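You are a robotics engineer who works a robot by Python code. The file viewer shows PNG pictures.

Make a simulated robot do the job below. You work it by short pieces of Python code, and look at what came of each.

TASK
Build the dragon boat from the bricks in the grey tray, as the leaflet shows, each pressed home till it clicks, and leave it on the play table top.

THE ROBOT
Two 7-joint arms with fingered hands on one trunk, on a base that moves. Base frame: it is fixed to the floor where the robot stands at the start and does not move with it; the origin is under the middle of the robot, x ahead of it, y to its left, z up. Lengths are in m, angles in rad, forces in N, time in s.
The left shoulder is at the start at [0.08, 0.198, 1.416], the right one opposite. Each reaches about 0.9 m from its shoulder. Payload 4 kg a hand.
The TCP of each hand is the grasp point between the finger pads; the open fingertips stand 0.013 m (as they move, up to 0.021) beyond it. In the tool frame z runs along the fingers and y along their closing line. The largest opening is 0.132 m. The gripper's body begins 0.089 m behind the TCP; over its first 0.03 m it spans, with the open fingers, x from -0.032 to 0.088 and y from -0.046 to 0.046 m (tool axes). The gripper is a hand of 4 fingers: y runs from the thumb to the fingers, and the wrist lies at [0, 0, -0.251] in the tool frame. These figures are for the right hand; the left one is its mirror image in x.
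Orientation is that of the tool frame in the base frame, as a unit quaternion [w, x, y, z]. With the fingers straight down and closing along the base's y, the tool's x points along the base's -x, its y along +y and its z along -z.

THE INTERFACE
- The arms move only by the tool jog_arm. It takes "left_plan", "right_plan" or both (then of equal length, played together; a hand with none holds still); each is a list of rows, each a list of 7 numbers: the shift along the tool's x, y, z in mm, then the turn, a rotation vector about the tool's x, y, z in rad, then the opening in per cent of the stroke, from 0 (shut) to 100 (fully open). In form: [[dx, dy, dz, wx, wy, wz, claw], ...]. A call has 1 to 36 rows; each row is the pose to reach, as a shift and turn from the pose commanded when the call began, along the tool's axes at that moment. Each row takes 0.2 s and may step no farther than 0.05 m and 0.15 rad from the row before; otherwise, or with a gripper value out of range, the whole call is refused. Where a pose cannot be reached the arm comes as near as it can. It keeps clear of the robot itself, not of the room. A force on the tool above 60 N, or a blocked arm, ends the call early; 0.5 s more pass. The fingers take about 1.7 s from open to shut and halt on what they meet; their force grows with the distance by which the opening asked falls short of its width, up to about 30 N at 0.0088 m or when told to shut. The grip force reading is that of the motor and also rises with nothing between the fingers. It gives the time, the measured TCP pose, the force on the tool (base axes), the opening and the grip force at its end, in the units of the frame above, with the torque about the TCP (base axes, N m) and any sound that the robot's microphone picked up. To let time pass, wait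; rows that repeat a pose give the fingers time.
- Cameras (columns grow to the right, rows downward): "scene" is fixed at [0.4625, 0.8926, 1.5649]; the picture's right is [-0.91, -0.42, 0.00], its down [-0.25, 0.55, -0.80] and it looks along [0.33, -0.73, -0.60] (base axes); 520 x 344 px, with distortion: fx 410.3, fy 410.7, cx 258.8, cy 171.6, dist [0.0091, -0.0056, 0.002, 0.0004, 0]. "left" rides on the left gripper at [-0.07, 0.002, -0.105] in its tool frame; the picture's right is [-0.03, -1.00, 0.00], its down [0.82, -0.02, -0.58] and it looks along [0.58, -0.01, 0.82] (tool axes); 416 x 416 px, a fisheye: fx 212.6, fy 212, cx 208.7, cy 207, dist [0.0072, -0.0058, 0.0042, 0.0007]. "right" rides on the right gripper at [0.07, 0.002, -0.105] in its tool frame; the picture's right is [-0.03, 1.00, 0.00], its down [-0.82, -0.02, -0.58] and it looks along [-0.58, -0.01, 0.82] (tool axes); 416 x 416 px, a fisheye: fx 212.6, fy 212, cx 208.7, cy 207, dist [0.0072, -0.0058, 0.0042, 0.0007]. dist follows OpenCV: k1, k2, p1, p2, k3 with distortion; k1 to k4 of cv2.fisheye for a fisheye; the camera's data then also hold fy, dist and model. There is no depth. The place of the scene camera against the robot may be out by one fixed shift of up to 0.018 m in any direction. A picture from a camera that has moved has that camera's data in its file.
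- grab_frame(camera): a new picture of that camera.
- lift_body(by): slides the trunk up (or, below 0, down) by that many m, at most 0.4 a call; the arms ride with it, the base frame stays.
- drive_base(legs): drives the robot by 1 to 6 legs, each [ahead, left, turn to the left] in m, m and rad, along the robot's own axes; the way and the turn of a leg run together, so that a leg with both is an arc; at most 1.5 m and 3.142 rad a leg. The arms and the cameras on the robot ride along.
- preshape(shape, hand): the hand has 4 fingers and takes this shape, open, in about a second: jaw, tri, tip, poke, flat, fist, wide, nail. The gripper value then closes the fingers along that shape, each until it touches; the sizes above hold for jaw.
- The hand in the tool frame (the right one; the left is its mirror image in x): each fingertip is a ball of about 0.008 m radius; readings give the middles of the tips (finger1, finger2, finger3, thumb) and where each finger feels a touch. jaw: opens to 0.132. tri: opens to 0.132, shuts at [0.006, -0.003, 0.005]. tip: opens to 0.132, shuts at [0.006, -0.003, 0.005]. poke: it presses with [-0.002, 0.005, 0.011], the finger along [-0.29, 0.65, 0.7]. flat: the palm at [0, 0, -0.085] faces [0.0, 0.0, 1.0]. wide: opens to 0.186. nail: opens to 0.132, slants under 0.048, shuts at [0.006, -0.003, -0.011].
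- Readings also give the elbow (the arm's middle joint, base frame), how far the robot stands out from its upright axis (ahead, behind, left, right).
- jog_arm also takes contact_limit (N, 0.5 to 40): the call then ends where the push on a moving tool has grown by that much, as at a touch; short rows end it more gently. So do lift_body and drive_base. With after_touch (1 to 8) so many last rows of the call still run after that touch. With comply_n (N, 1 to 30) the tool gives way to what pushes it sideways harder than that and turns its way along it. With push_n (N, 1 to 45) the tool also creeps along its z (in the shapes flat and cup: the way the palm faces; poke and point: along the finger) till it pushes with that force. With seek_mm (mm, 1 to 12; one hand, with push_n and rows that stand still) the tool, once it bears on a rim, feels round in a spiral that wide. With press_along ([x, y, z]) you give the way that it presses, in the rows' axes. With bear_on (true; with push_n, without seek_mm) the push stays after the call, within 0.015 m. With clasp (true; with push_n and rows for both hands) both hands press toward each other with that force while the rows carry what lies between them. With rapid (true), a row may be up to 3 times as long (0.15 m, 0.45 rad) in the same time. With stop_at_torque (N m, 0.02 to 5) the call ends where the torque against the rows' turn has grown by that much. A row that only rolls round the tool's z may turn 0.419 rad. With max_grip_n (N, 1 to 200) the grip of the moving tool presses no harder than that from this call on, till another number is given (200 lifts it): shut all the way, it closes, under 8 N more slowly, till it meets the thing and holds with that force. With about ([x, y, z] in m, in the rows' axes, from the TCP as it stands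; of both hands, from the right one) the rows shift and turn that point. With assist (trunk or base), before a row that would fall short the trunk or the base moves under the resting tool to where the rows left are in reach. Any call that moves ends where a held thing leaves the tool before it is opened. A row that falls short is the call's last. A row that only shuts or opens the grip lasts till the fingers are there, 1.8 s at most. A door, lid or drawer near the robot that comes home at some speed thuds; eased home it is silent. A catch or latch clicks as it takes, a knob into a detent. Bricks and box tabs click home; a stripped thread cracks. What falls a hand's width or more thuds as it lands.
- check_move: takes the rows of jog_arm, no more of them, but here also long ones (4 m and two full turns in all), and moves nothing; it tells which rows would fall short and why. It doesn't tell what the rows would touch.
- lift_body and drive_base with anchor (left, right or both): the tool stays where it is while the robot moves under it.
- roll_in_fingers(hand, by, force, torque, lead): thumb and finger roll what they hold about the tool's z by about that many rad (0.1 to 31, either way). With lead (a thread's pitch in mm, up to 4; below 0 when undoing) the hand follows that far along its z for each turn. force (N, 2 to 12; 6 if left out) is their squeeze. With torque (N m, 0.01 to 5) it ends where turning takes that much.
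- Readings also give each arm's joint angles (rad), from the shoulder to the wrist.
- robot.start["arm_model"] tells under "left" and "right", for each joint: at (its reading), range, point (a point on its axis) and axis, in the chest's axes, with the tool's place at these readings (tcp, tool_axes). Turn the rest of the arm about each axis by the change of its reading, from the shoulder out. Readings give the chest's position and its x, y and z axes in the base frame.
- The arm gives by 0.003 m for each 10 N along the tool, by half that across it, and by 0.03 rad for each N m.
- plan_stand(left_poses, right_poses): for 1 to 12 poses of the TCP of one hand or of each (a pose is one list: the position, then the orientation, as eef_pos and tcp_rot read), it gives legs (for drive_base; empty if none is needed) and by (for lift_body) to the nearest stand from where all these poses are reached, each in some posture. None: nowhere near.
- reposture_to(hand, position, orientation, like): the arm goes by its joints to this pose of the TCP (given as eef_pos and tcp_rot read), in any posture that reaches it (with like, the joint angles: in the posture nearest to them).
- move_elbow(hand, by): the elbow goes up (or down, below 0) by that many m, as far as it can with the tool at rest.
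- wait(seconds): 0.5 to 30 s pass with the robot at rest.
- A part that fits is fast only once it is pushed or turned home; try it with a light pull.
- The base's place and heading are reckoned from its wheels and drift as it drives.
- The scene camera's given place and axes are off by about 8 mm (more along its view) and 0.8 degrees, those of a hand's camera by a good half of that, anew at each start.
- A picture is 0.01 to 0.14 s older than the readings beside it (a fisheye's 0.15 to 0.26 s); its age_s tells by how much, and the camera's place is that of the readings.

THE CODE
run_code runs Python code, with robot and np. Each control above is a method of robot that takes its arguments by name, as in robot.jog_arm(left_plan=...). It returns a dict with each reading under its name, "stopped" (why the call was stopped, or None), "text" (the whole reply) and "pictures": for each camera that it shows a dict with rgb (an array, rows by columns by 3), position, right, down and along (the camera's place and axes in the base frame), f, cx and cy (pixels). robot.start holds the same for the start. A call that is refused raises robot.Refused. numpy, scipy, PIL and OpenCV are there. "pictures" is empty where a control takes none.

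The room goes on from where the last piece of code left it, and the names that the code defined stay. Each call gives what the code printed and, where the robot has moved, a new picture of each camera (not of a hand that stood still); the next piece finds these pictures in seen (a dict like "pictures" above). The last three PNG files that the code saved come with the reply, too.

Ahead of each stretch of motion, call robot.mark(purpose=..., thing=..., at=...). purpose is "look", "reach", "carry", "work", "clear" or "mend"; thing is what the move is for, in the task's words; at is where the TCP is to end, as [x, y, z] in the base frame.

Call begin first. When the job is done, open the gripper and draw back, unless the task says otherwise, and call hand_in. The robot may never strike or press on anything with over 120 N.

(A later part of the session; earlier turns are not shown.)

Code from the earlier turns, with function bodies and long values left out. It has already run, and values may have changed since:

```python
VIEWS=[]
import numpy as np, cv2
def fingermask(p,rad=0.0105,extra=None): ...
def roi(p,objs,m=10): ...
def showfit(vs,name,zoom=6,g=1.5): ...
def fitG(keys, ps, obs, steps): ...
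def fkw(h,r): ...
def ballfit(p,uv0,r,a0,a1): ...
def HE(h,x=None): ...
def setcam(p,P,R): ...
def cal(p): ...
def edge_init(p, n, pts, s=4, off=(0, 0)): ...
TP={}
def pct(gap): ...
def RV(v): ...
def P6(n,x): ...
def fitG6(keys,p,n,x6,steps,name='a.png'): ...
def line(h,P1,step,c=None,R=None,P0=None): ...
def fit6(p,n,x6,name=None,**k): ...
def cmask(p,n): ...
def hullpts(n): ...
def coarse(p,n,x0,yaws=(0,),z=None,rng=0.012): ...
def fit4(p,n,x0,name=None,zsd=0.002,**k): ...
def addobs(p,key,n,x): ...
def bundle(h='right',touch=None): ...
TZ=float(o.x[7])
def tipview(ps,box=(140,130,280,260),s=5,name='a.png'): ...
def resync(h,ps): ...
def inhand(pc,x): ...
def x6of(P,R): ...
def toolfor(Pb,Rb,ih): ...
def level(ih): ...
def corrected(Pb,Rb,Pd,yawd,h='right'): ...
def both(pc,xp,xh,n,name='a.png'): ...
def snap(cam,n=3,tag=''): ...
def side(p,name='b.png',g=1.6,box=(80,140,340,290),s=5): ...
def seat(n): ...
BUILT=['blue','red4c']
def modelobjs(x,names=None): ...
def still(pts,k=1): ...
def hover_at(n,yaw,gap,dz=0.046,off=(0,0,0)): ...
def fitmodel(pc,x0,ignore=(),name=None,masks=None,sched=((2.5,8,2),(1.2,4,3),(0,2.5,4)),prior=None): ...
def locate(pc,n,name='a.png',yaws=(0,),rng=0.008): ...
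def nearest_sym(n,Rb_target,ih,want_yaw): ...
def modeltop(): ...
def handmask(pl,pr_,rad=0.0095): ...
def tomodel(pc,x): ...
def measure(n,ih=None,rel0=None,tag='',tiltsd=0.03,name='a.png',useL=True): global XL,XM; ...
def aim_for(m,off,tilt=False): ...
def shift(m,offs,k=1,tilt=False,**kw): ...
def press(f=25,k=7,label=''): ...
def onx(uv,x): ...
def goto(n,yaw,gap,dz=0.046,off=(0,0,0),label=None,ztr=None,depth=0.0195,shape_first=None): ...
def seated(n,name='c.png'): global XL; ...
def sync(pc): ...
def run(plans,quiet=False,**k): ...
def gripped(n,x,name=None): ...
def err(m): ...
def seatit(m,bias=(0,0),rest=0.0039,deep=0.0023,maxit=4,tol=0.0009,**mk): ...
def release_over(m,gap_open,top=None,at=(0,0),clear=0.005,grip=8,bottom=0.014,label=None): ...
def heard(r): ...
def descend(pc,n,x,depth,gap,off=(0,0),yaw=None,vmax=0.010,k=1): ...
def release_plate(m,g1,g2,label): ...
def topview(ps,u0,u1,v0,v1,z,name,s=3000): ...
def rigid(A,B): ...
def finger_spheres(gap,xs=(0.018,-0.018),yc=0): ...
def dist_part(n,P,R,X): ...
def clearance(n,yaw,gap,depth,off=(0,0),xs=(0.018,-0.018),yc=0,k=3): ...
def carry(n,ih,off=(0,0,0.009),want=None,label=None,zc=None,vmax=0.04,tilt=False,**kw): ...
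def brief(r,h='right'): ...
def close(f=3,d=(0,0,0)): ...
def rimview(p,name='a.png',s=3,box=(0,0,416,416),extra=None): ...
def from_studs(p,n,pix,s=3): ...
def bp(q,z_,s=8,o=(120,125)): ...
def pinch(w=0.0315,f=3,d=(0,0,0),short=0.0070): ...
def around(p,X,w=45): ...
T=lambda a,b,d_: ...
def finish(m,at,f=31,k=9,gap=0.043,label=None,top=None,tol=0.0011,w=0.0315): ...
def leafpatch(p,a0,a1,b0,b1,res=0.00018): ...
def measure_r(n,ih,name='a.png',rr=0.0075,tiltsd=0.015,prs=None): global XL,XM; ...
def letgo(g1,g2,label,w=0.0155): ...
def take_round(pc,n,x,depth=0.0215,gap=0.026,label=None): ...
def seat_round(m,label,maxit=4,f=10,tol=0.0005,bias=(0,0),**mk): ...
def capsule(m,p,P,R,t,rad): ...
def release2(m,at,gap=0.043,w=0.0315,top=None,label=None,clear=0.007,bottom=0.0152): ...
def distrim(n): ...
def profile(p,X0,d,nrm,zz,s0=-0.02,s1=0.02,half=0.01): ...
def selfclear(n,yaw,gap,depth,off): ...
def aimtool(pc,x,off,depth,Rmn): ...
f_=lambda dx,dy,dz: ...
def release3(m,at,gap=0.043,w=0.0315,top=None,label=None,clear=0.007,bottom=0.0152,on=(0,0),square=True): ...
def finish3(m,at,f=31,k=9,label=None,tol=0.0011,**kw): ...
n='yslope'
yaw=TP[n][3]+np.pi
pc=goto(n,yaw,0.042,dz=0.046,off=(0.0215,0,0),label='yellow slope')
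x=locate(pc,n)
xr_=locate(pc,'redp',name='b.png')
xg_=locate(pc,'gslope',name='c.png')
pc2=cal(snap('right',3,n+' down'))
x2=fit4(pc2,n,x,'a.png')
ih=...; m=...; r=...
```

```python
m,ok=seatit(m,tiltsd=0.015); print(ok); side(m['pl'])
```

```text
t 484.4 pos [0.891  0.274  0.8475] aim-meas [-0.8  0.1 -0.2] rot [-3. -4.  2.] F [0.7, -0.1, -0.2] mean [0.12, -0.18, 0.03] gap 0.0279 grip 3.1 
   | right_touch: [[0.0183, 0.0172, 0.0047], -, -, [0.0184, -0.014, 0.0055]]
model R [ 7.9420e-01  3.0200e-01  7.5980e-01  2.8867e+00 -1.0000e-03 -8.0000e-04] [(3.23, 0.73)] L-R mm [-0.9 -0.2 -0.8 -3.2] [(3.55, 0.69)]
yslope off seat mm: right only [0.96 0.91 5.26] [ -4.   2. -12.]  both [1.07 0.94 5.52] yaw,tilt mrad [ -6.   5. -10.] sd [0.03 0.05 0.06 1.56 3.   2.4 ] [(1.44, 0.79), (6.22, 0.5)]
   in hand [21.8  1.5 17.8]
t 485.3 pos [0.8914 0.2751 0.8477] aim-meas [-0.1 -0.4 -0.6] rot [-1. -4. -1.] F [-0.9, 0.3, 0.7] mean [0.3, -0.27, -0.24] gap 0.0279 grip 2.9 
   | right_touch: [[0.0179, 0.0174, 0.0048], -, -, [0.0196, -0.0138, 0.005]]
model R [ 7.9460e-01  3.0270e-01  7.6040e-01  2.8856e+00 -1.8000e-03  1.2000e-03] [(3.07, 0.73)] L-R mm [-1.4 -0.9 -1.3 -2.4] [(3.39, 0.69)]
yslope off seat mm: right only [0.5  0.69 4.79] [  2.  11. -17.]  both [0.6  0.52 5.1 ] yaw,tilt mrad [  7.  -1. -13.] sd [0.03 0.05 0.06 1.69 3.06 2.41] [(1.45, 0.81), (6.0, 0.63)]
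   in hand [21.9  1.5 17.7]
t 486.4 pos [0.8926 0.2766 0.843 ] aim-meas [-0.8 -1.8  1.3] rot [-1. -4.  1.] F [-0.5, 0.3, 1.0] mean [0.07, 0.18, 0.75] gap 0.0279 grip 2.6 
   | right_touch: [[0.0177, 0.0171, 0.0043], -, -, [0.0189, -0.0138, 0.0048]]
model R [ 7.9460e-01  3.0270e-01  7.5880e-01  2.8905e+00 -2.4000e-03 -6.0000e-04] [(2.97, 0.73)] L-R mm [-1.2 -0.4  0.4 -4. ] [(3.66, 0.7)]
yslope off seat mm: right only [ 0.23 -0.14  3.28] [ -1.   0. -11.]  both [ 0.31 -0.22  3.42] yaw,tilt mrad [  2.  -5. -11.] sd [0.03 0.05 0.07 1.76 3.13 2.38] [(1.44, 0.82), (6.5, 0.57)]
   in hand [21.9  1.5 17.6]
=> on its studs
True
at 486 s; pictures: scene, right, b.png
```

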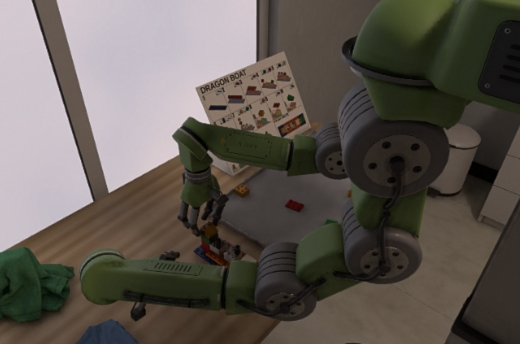

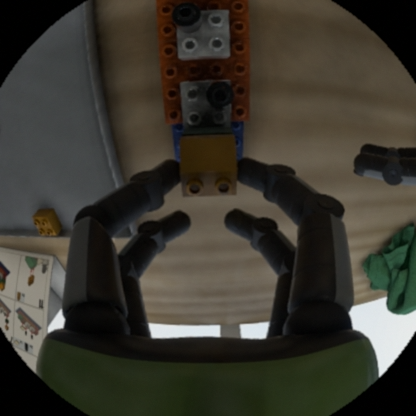

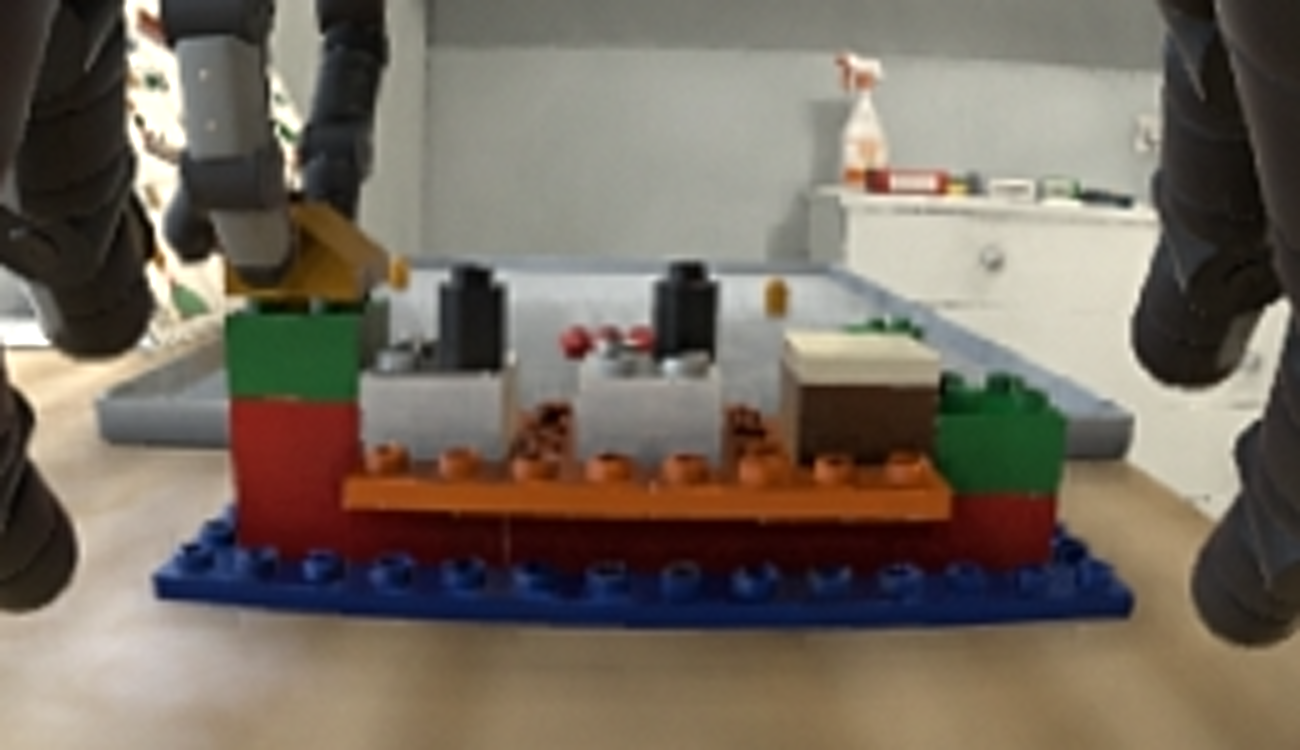

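```python
m2,ok=finish3(m,(0.018,0),f=33,k=9,label='yellow slope',on=(-0.0058,0)); print(ok)
```

```text
opened [0.0285 0.0288 0.0296 0.0298] turn 0.012 shift [2.3 1.2 0. ]
t 489.7 pos [0.8957 0.2767 0.8737] aim-meas [-1.6 -0.6 -0.9] rot [-1. -6.  5.] F [0.3, 0.9, 0.3] mean None gap 0.0141 grip 0.1 
model R [ 0.7947  0.3019  0.759   2.8885 -0.0044 -0.0044] [(3.12, 0.71)] L-R mm [-1.3  0.4  0.2 -4.6] [(3.65, 0.7)]
yslope off seat mm: right only [-0.92  0.18  1.07] [-6. 11. 15.]  both [-0.24  0.12  3.51] yaw,tilt mrad [ 0. 19. 23.] sd [0.04 0.07 0.07 2.69 4.03 2.85] [(1.25, 0.64), (6.82, 0.47)]
   in hand [24.6 -1.  46.9]
t 492.2 pos [0.8991 0.2802 0.8587] aim-meas [-5.  -4.1 14.1] rot [-13. -10.   7.] F [-5.4, 2.4, 31.6] mean [-2.4, 1.38, 19.42] gap 0.0 grip 8.1 
   | heard: click
[[0.0182, 0.005, 0.0036], [-0.0181, 0.0043, 0.0052], [-0.0178, -0.0078, 0.0049], [0.0194, -0.0065, 0.0053]]
True
at 492 s; pictures: scene, right, a.png, b.png
```

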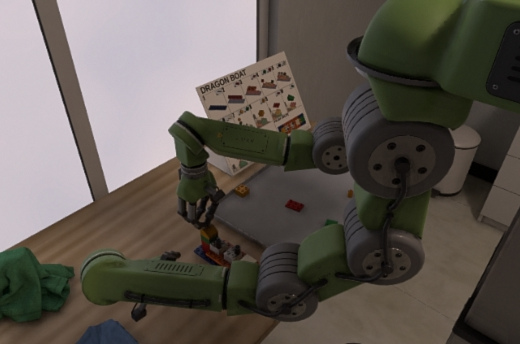

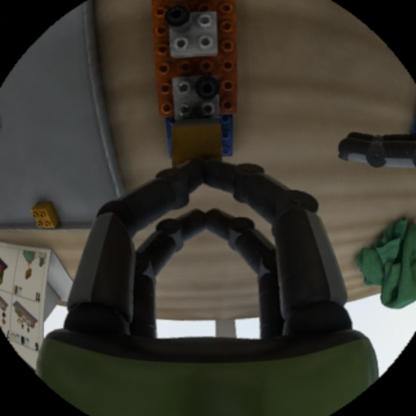

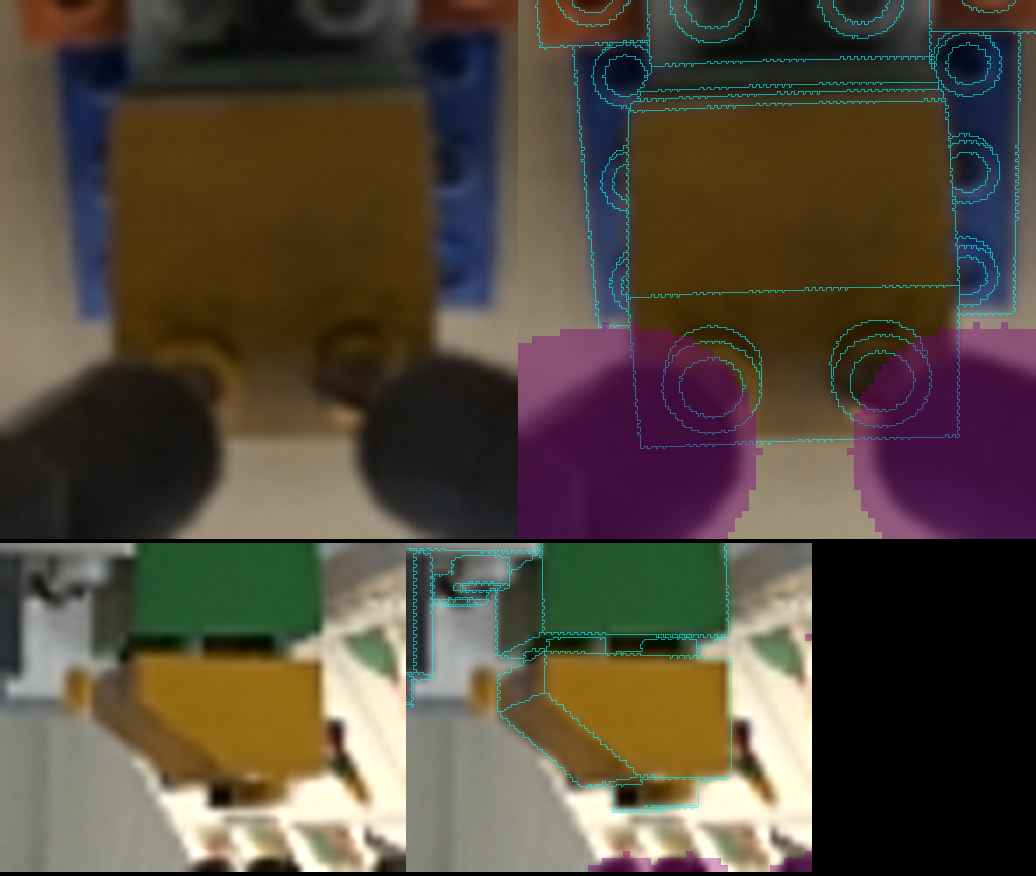

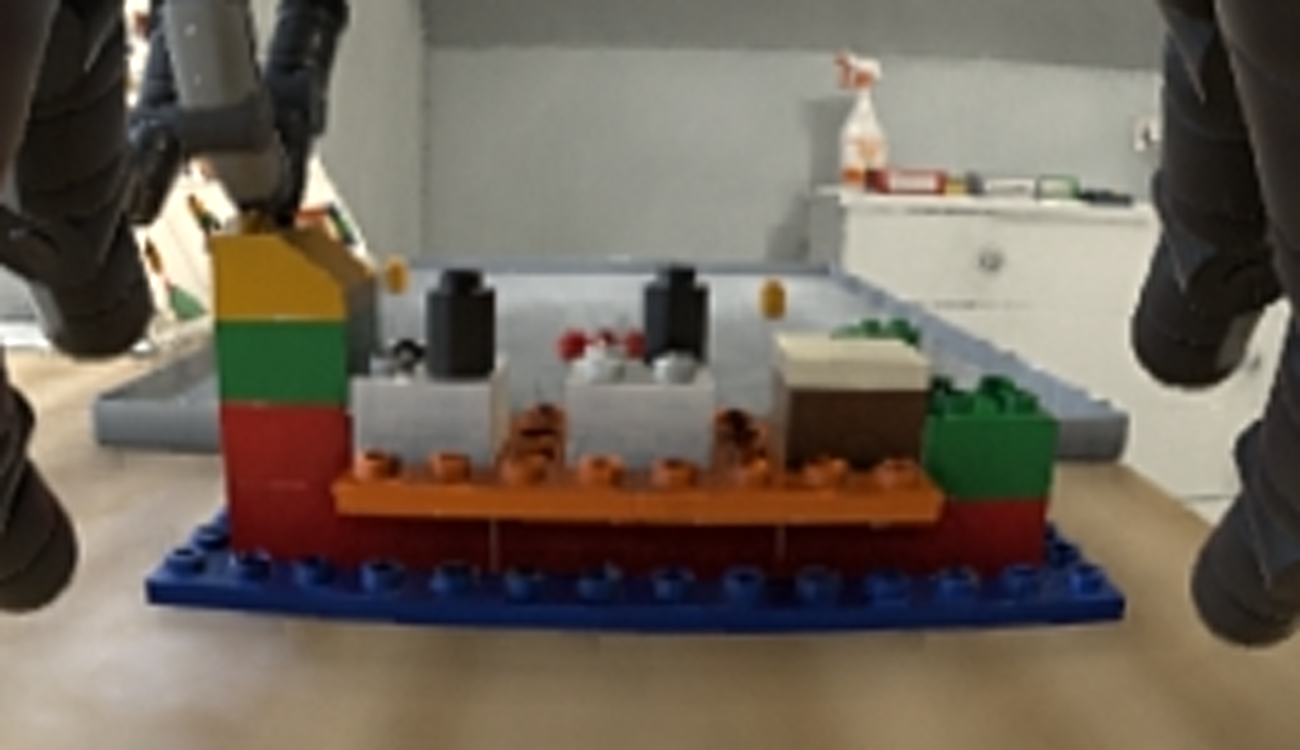

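```python
BUILT.append('yslope'); n='yel2'
yaw=TP[n][3]
print(yaw,clearance(n,yaw,0.042,0.0195,(-0.018,0)))
pc=goto(n,yaw,0.042,dz=0.046,off=(-0.018,0,0),label='yellow 2x2 brick')
seated('yslope')
x=locate(pc,n); print(inhand(pc,x)[0]*1000)
```

```text
-0.25284525328518054 [('rim2', 14.7), ('rim1', 72.3), ('redp', 87.3)]
t 494.7 pos [0.8854 0.0513 0.8053] aim-meas [ 0.5 -2.4  3.5] rot [-1. -4.  2.] F [-0.6, 0.2, 0.6] mean [0.28, 0.07, -0.46] gap 0.0416 grip 0.0 
yslope side check: along -0.27 mm, up -0.01 mm, pitch -21 mrad [(4.29, 0.27)] [(3.66, 0.64)] model moved [ 1.5 -2.1 -0.4 -8.9]
yel2 [ 0.9029  0.0436  0.7631 -0.2533] [0.09 0.04 0.15 2.09] [(3.54, 0.7)]
[-18.98584541  -3.76187893  42.61499285]
at 495 s; pictures: scene, right, c.png, a.png
```

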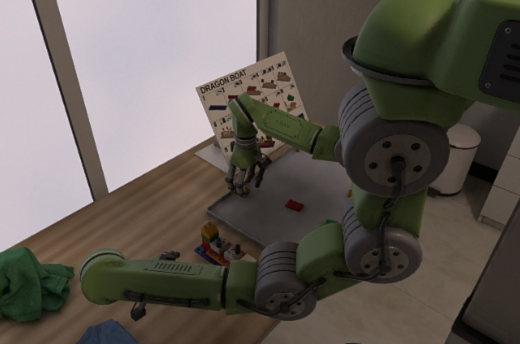

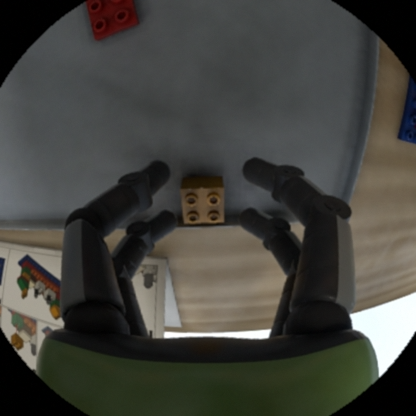

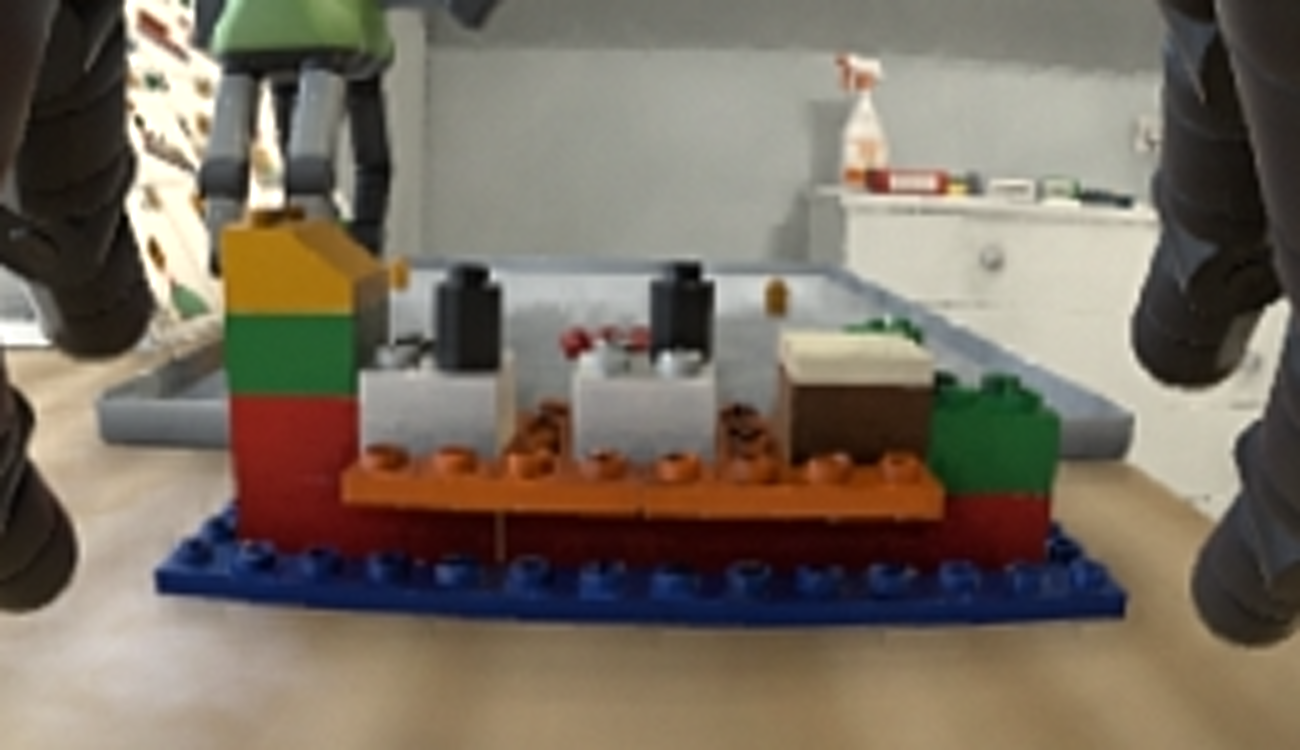

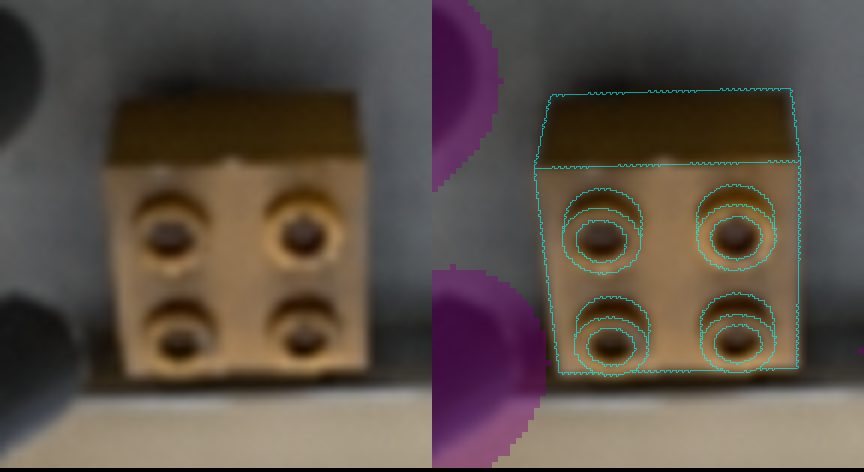

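```python
sync(pc)
r=descend(pc,n,x,0.0205,0.042,off=(-0.0182,0),k=2); print(r['right_fingertips'])
pc2=cal(snap('right',3,n+' down')); x2=fit4(pc2,n,x,'a.png'); print(inhand(pc2,x2)[0]*1000)
```

```text
t 496.0 pos [0.8872 0.0452 0.7833] aim-meas [-1.9  2.9  0.2] rot [ 1. -8.  5.] F [0.1, 0.2, 0.1] mean [0.13, 0.15, 0.06] gap 0.0416 grip 0.2 
[[0.0175, 0.0291, 0.0051], [-0.0179, 0.029, 0.0054], [-0.0183, -0.0288, 0.0054], [0.0183, -0.0293, 0.0052]]
yel2 [ 0.9042  0.0434  0.7639 -0.2546] [0.07 0.02 0.09 1.32] [(3.13, 0.81)]
[-16.95802287   2.94725669  19.84105728]
at 496 s; pictures: scene, right, a.png
```

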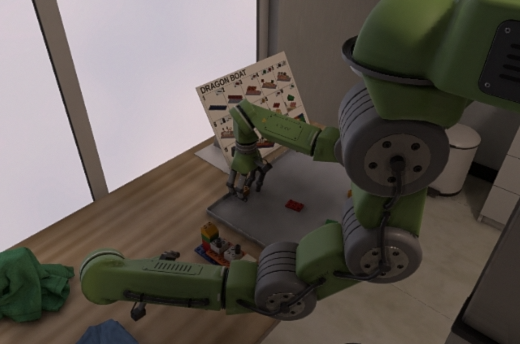

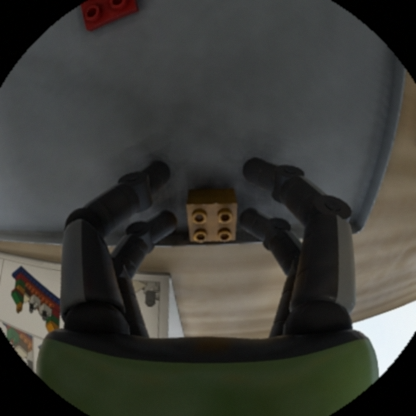

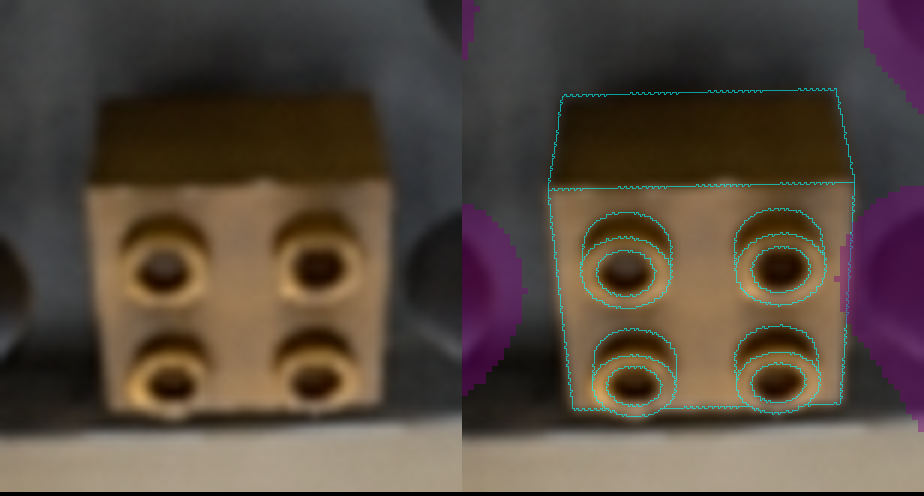

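```python
r=pinch(d=(0.0007,0.002,0)); ih=gripped(n,x2,'a.png'); print(r['right_touch'] if 'right_touch' in r else None)
```

```text
t 496.9 pos [0.8882 0.0468 0.7851] aim-meas [-3.   3.4 -1.6] rot [ 1. -4.  3.] F [-0.4, -0.1, -0.1] mean None gap 0.028 grip 3.1 
   | right_touch: [-, [-0.0179, 0.0156, 0.0054], [-0.0176, -0.0158, 0.005], -]
   tips [[0.0179, 0.0201, 0.005], [-0.018, 0.0227, 0.0042], [-0.0175, -0.0224, 0.0047], [0.0176, -0.0208, 0.0047]]
yel2 [ 0.9048  0.043   0.7642 -0.254  -0.0056 -0.0033] [0.12 0.07 0.11 1.49 2.56 2.35] [(3.34, 0.77)]
   in hand [-17.4  -0.1  21. ]
[None, [-0.0179, 0.0156, 0.0054], [-0.0176, -0.0158, 0.005], None]
at 497 s; pictures: scene, right, a.png
```

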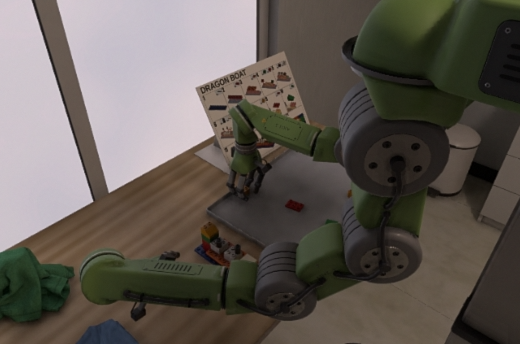

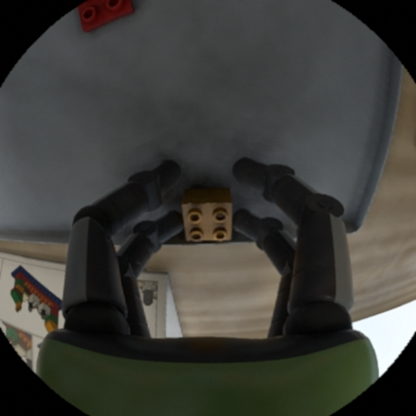

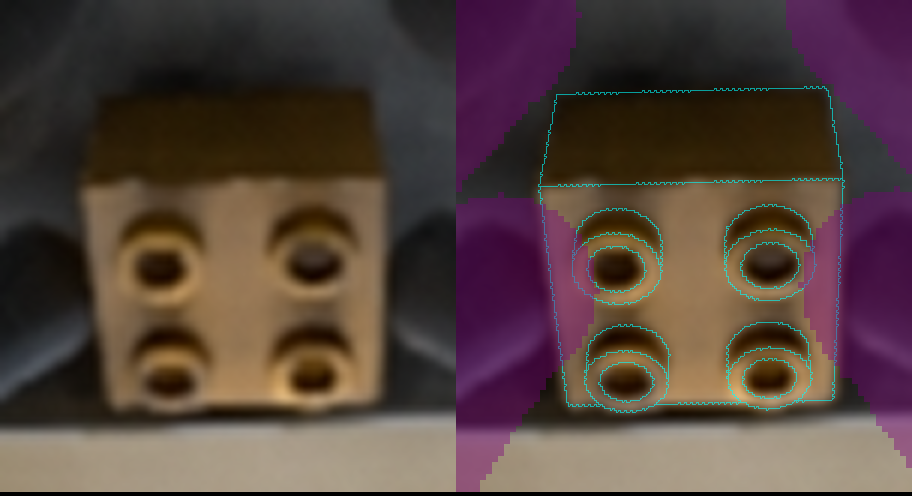

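```python
sync(cal(VIEWS[-1]) if 'tool' not in VIEWS[-1] else VIEWS[-1])
r,ih=carry(n,ih,off=(0.0045,0,0.012),label='yellow 2x2 brick',zc=0.866)
m=measure(n,ih); side(m['pl'])
```

```text
t 500.4 pos [0.6937 0.3258 0.8385] aim-meas [ 3.2  0.5 -0.9] rot [-3. -6.  3.] F [0.0, 0.0, -0.2] mean [-0.17, -0.13, 0.02] gap 0.0255 grip 0.2 
   | right_touch: [-, [-0.0179, 0.0163, 0.0045], [-0.0177, -0.0161, 0.0045], -]
model R [7.9410e-01 2.9990e-01 7.6010e-01 2.8755e+00 3.0000e-04 4.9000e-03] [(3.62, 0.8)] L-R mm [ 1.   0.5 -1.3  0.2] [(3.56, 0.64)]
yel2 off seat mm: right only [ 5.47  1.17 12.72] [4. 2. 5.]  both [ 6.11  1.   13.45] yaw,tilt mrad [ 7. -6.  2.] sd [0.07 0.06 0.08 1.59 2.49 1.86] [(2.73, 0.84), (7.76, 0.6)]
   in hand [-16.8   0.5  20.8]
at 500 s; pictures: scene, right, a.png, b.png
```

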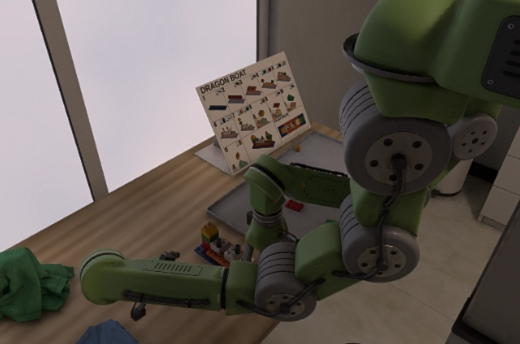

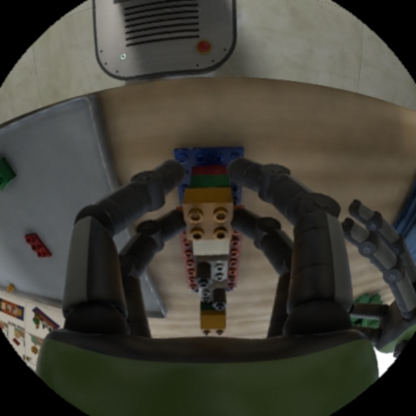

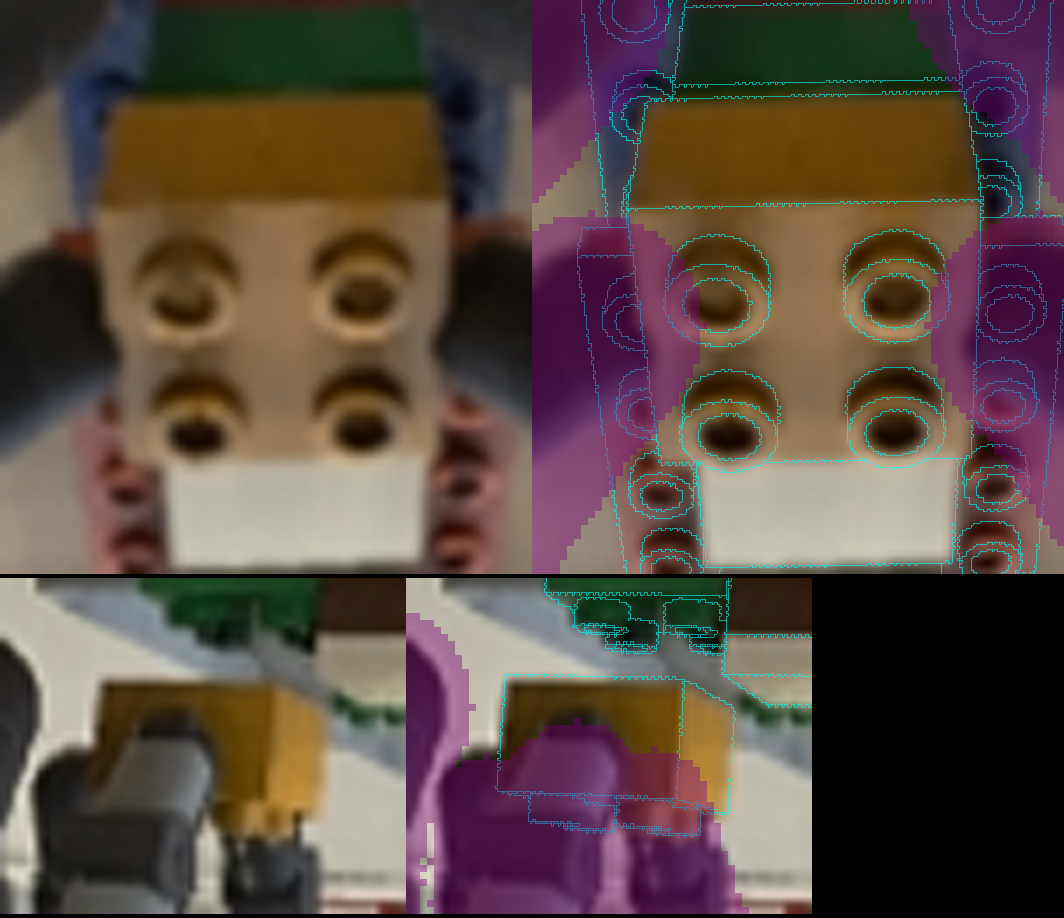

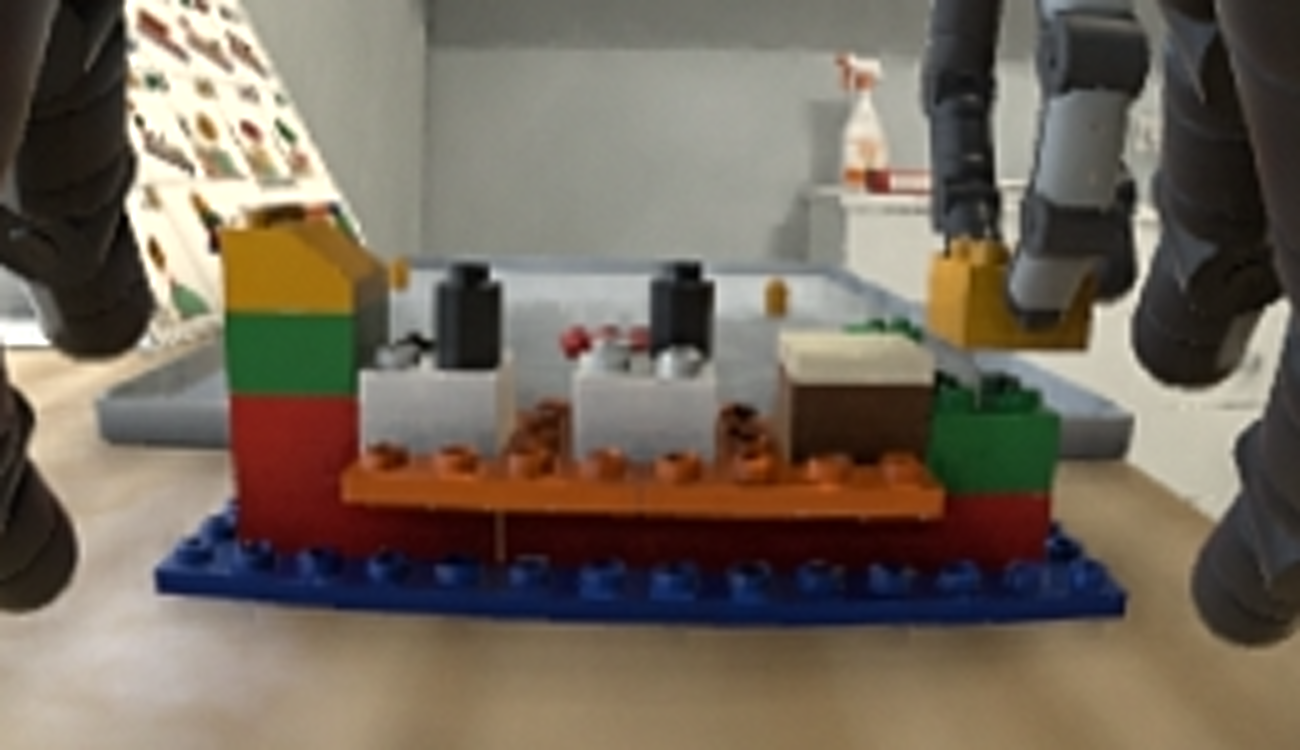

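```python
m,ok=seatit(m,bias=(0.0001,0),tiltsd=0.015); print(ok); side(m['pl'])
```

```text
t 501.5 pos [0.7003 0.326  0.8308] aim-meas [ 1.5 -0.1 -1.3] rot [-3. -6. -4.] F [-0.3, -0.6, -0.2] mean [-0.16, 0.14, 0.05] gap 0.0249 grip 0.1 
   | right_touch: [-, [-0.018, 0.0158, 0.0063], [-0.0183, -0.0161, 0.0052], -]
model R [ 7.9400e-01  3.0020e-01  7.6080e-01  2.8742e+00 -8.0000e-04  5.8000e-03] [(3.5, 0.8)] L-R mm [ 0.9  0.2 -2.   0.5] [(3.53, 0.64)]
yel2 off seat mm: right only [-0.29  0.57  3.23] [4. 1. 2.]  both [0.21 0.47 3.82] yaw,tilt mrad [ 6. -3.  0.] sd [0.06 0.06 0.07 1.69 2.56 1.68] [(2.51, 0.85), (5.34, 0.64)]
   in hand [-17.    0.   21.2]
=> on its studs
True
at 502 s; pictures: scene, right, b.png
```

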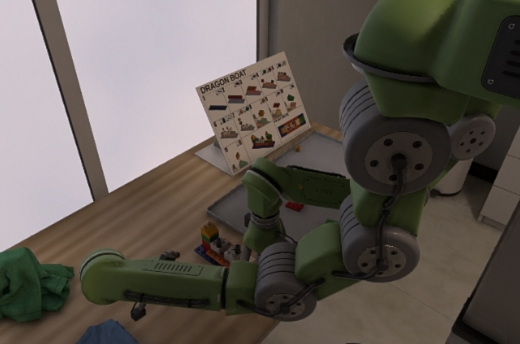

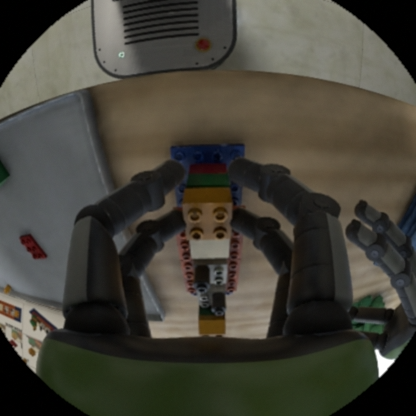

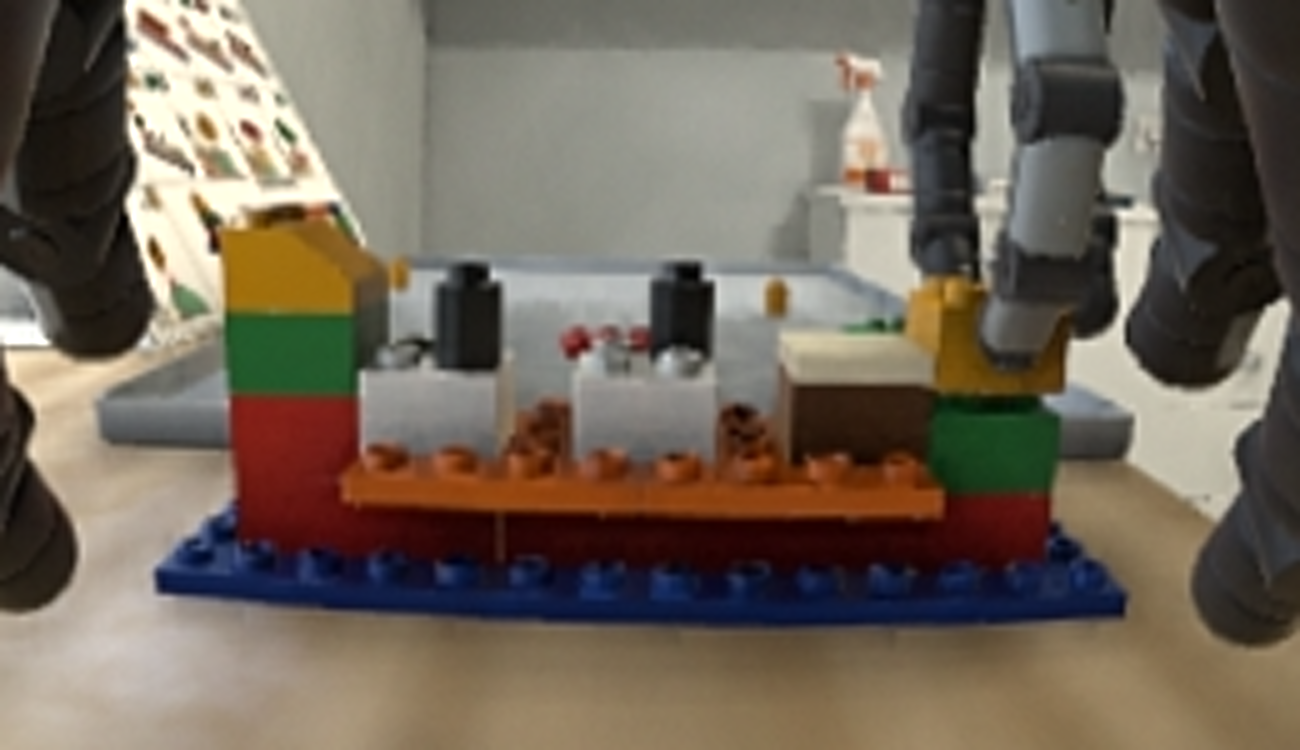

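```python
e,_=err(m)
shift(m,[(e[0],0.0002,0.0028),(e[0],0.0002,0.0017)],2)
m=measure(n,m['ih'],tiltsd=0.015); side(m['pl'])
```

```text
t 502.4 pos [0.7014 0.3267 0.8277] aim-meas [ 0.5 -0.4 -0.4] rot [-1. -4. -0.] F [-0.5, -0.6, 0.7] mean [-0.07, -0.51, 1.09] gap 0.0257 grip 0.0 
   | right_touch: [-, [-0.019, 0.0158, 0.005], [-0.0174, -0.0161, 0.0055], -]
model R [ 0.7948  0.3008  0.7597  2.8754 -0.0042  0.0047] [(3.44, 0.8)] L-R mm [ 0.1 -0.6 -0.9  0.8] [(3.69, 0.64)]
yel2 off seat mm: right only [-0.04 -0.07  2.64] [-2. -4. -3.]  both [ 0.26 -0.13  2.99] yaw,tilt mrad [-1. -7. -4.] sd [0.06 0.06 0.07 1.73 2.6  1.6 ] [(2.6, 0.86), (5.09, 0.62)]
   in hand [-17.    0.3  20.8]
at 502 s; pictures: scene, a.png, b.png
```

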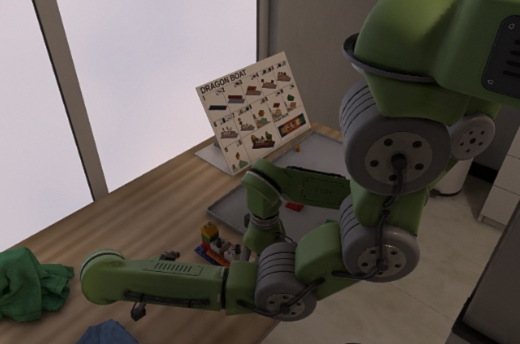

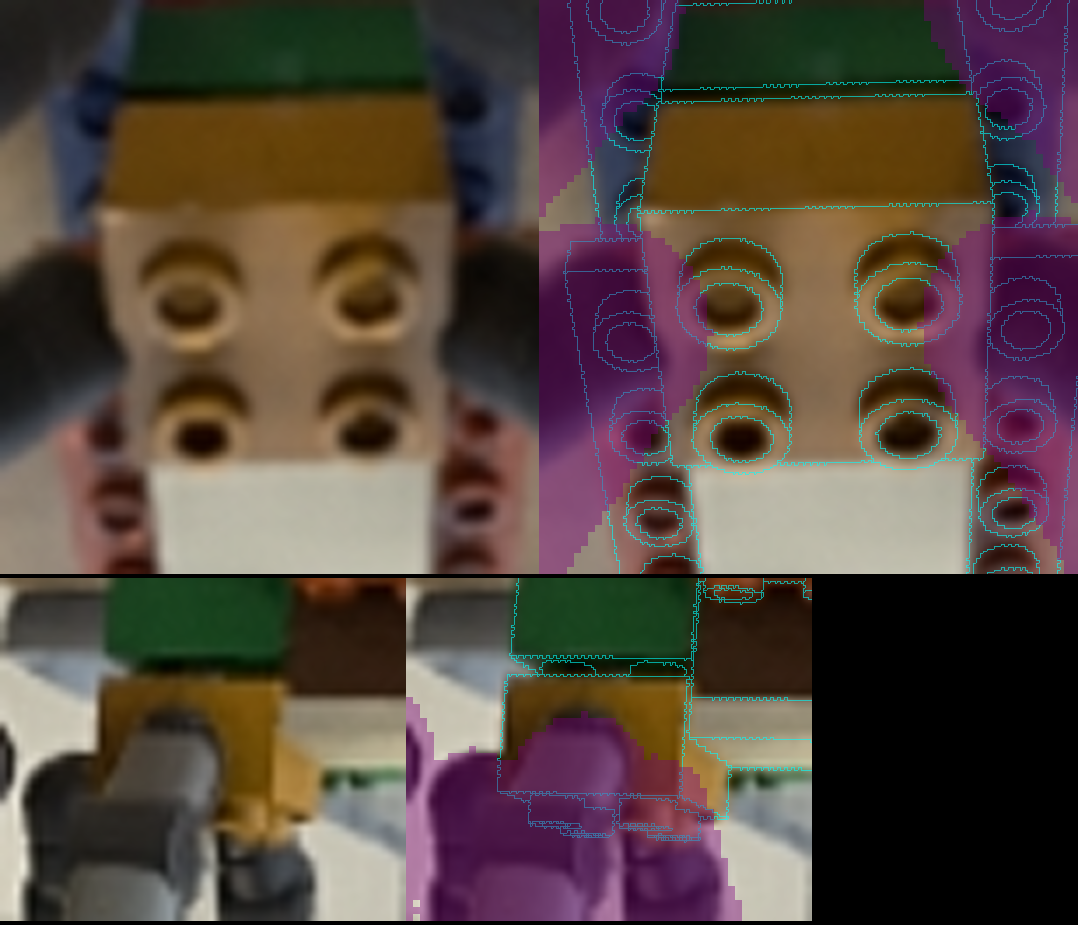

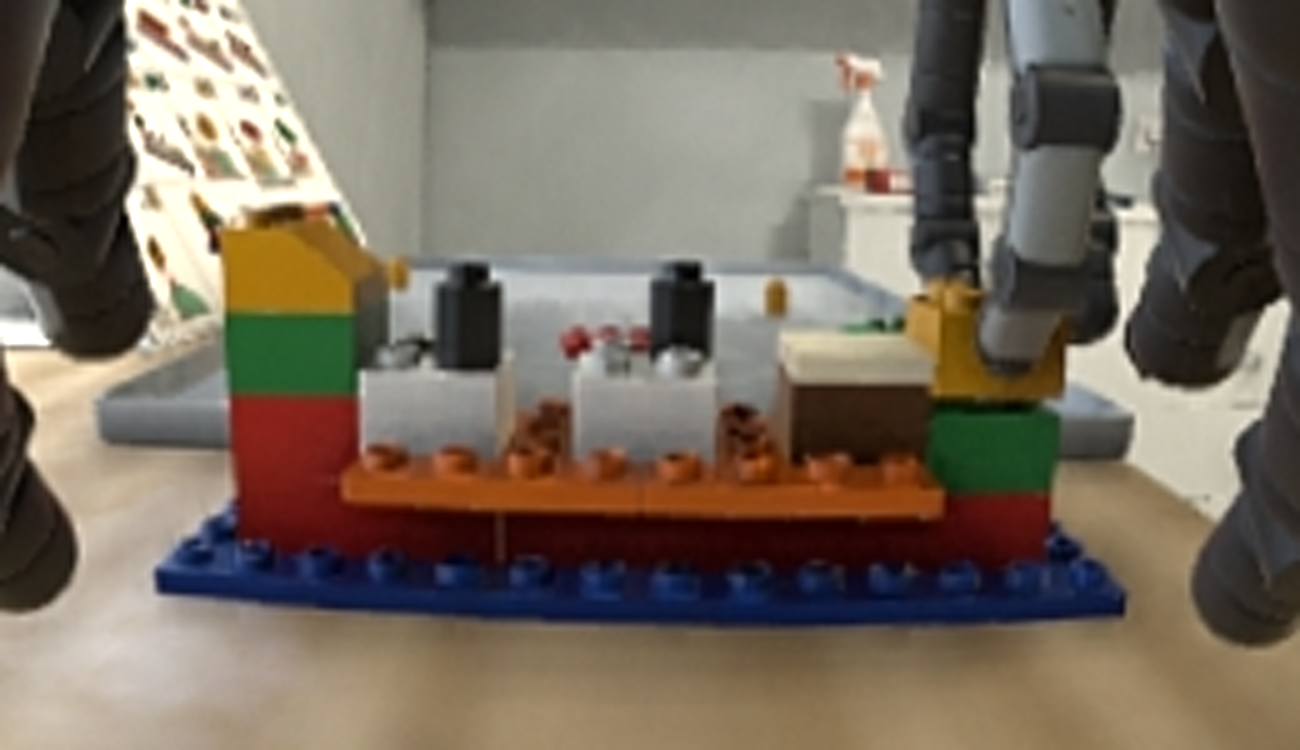

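```python
m2,ok=finish3(m,(-0.0185,0),f=31,k=9,label='yellow 2x2 brick'); print(ok)
```

```text
opened [0.0293 0.0284 0.0279 0.0289] turn 0.008 shift [-1.4  0.6  0. ]
t 505.5 pos [0.7004 0.3276 0.8543] aim-meas [ 0.1 -0.8 -1.5] rot [-1. -8.  2.] F [-0.2, 0.4, 0.6] mean None gap 0.0135 grip 0.2 
model R [7.949e-01 3.005e-01 7.597e-01 2.876e+00 6.000e-04 4.500e-03] [(3.54, 0.81)] L-R mm [ 0.   0.  -0.8  0.5] [(3.47, 0.64)]
yel2 off seat mm: right only [-0.33  0.08  2.57] [-5. 10. 24.]  both [ 0.03 -0.1   3.33] yaw,tilt mrad [-6.  1. 30.] sd [0.07 0.09 0.05 3.06 3.99 2.97] [(2.68, 0.69), (3.91, 0.77)]
   in hand [-18.9  -1.6  45.5]
t 507.7 pos [0.7015 0.333  0.8379] aim-meas [-1.  -6.2 14.9] rot [-5. 21. -2.] F [-2.6, 1.8, 30.9] mean [-0.96, 2.24, 17.12] gap 0.0001 grip 8.1 
   | heard: click
[[0.0184, 0.0054, 0.0044], [-0.018, 0.0009, 0.0016], [-0.0186, -0.0073, 0.0039], [0.0177, -0.004, 0.0052]]
True
at 508 s; pictures: scene, right, a.png, b.png
```

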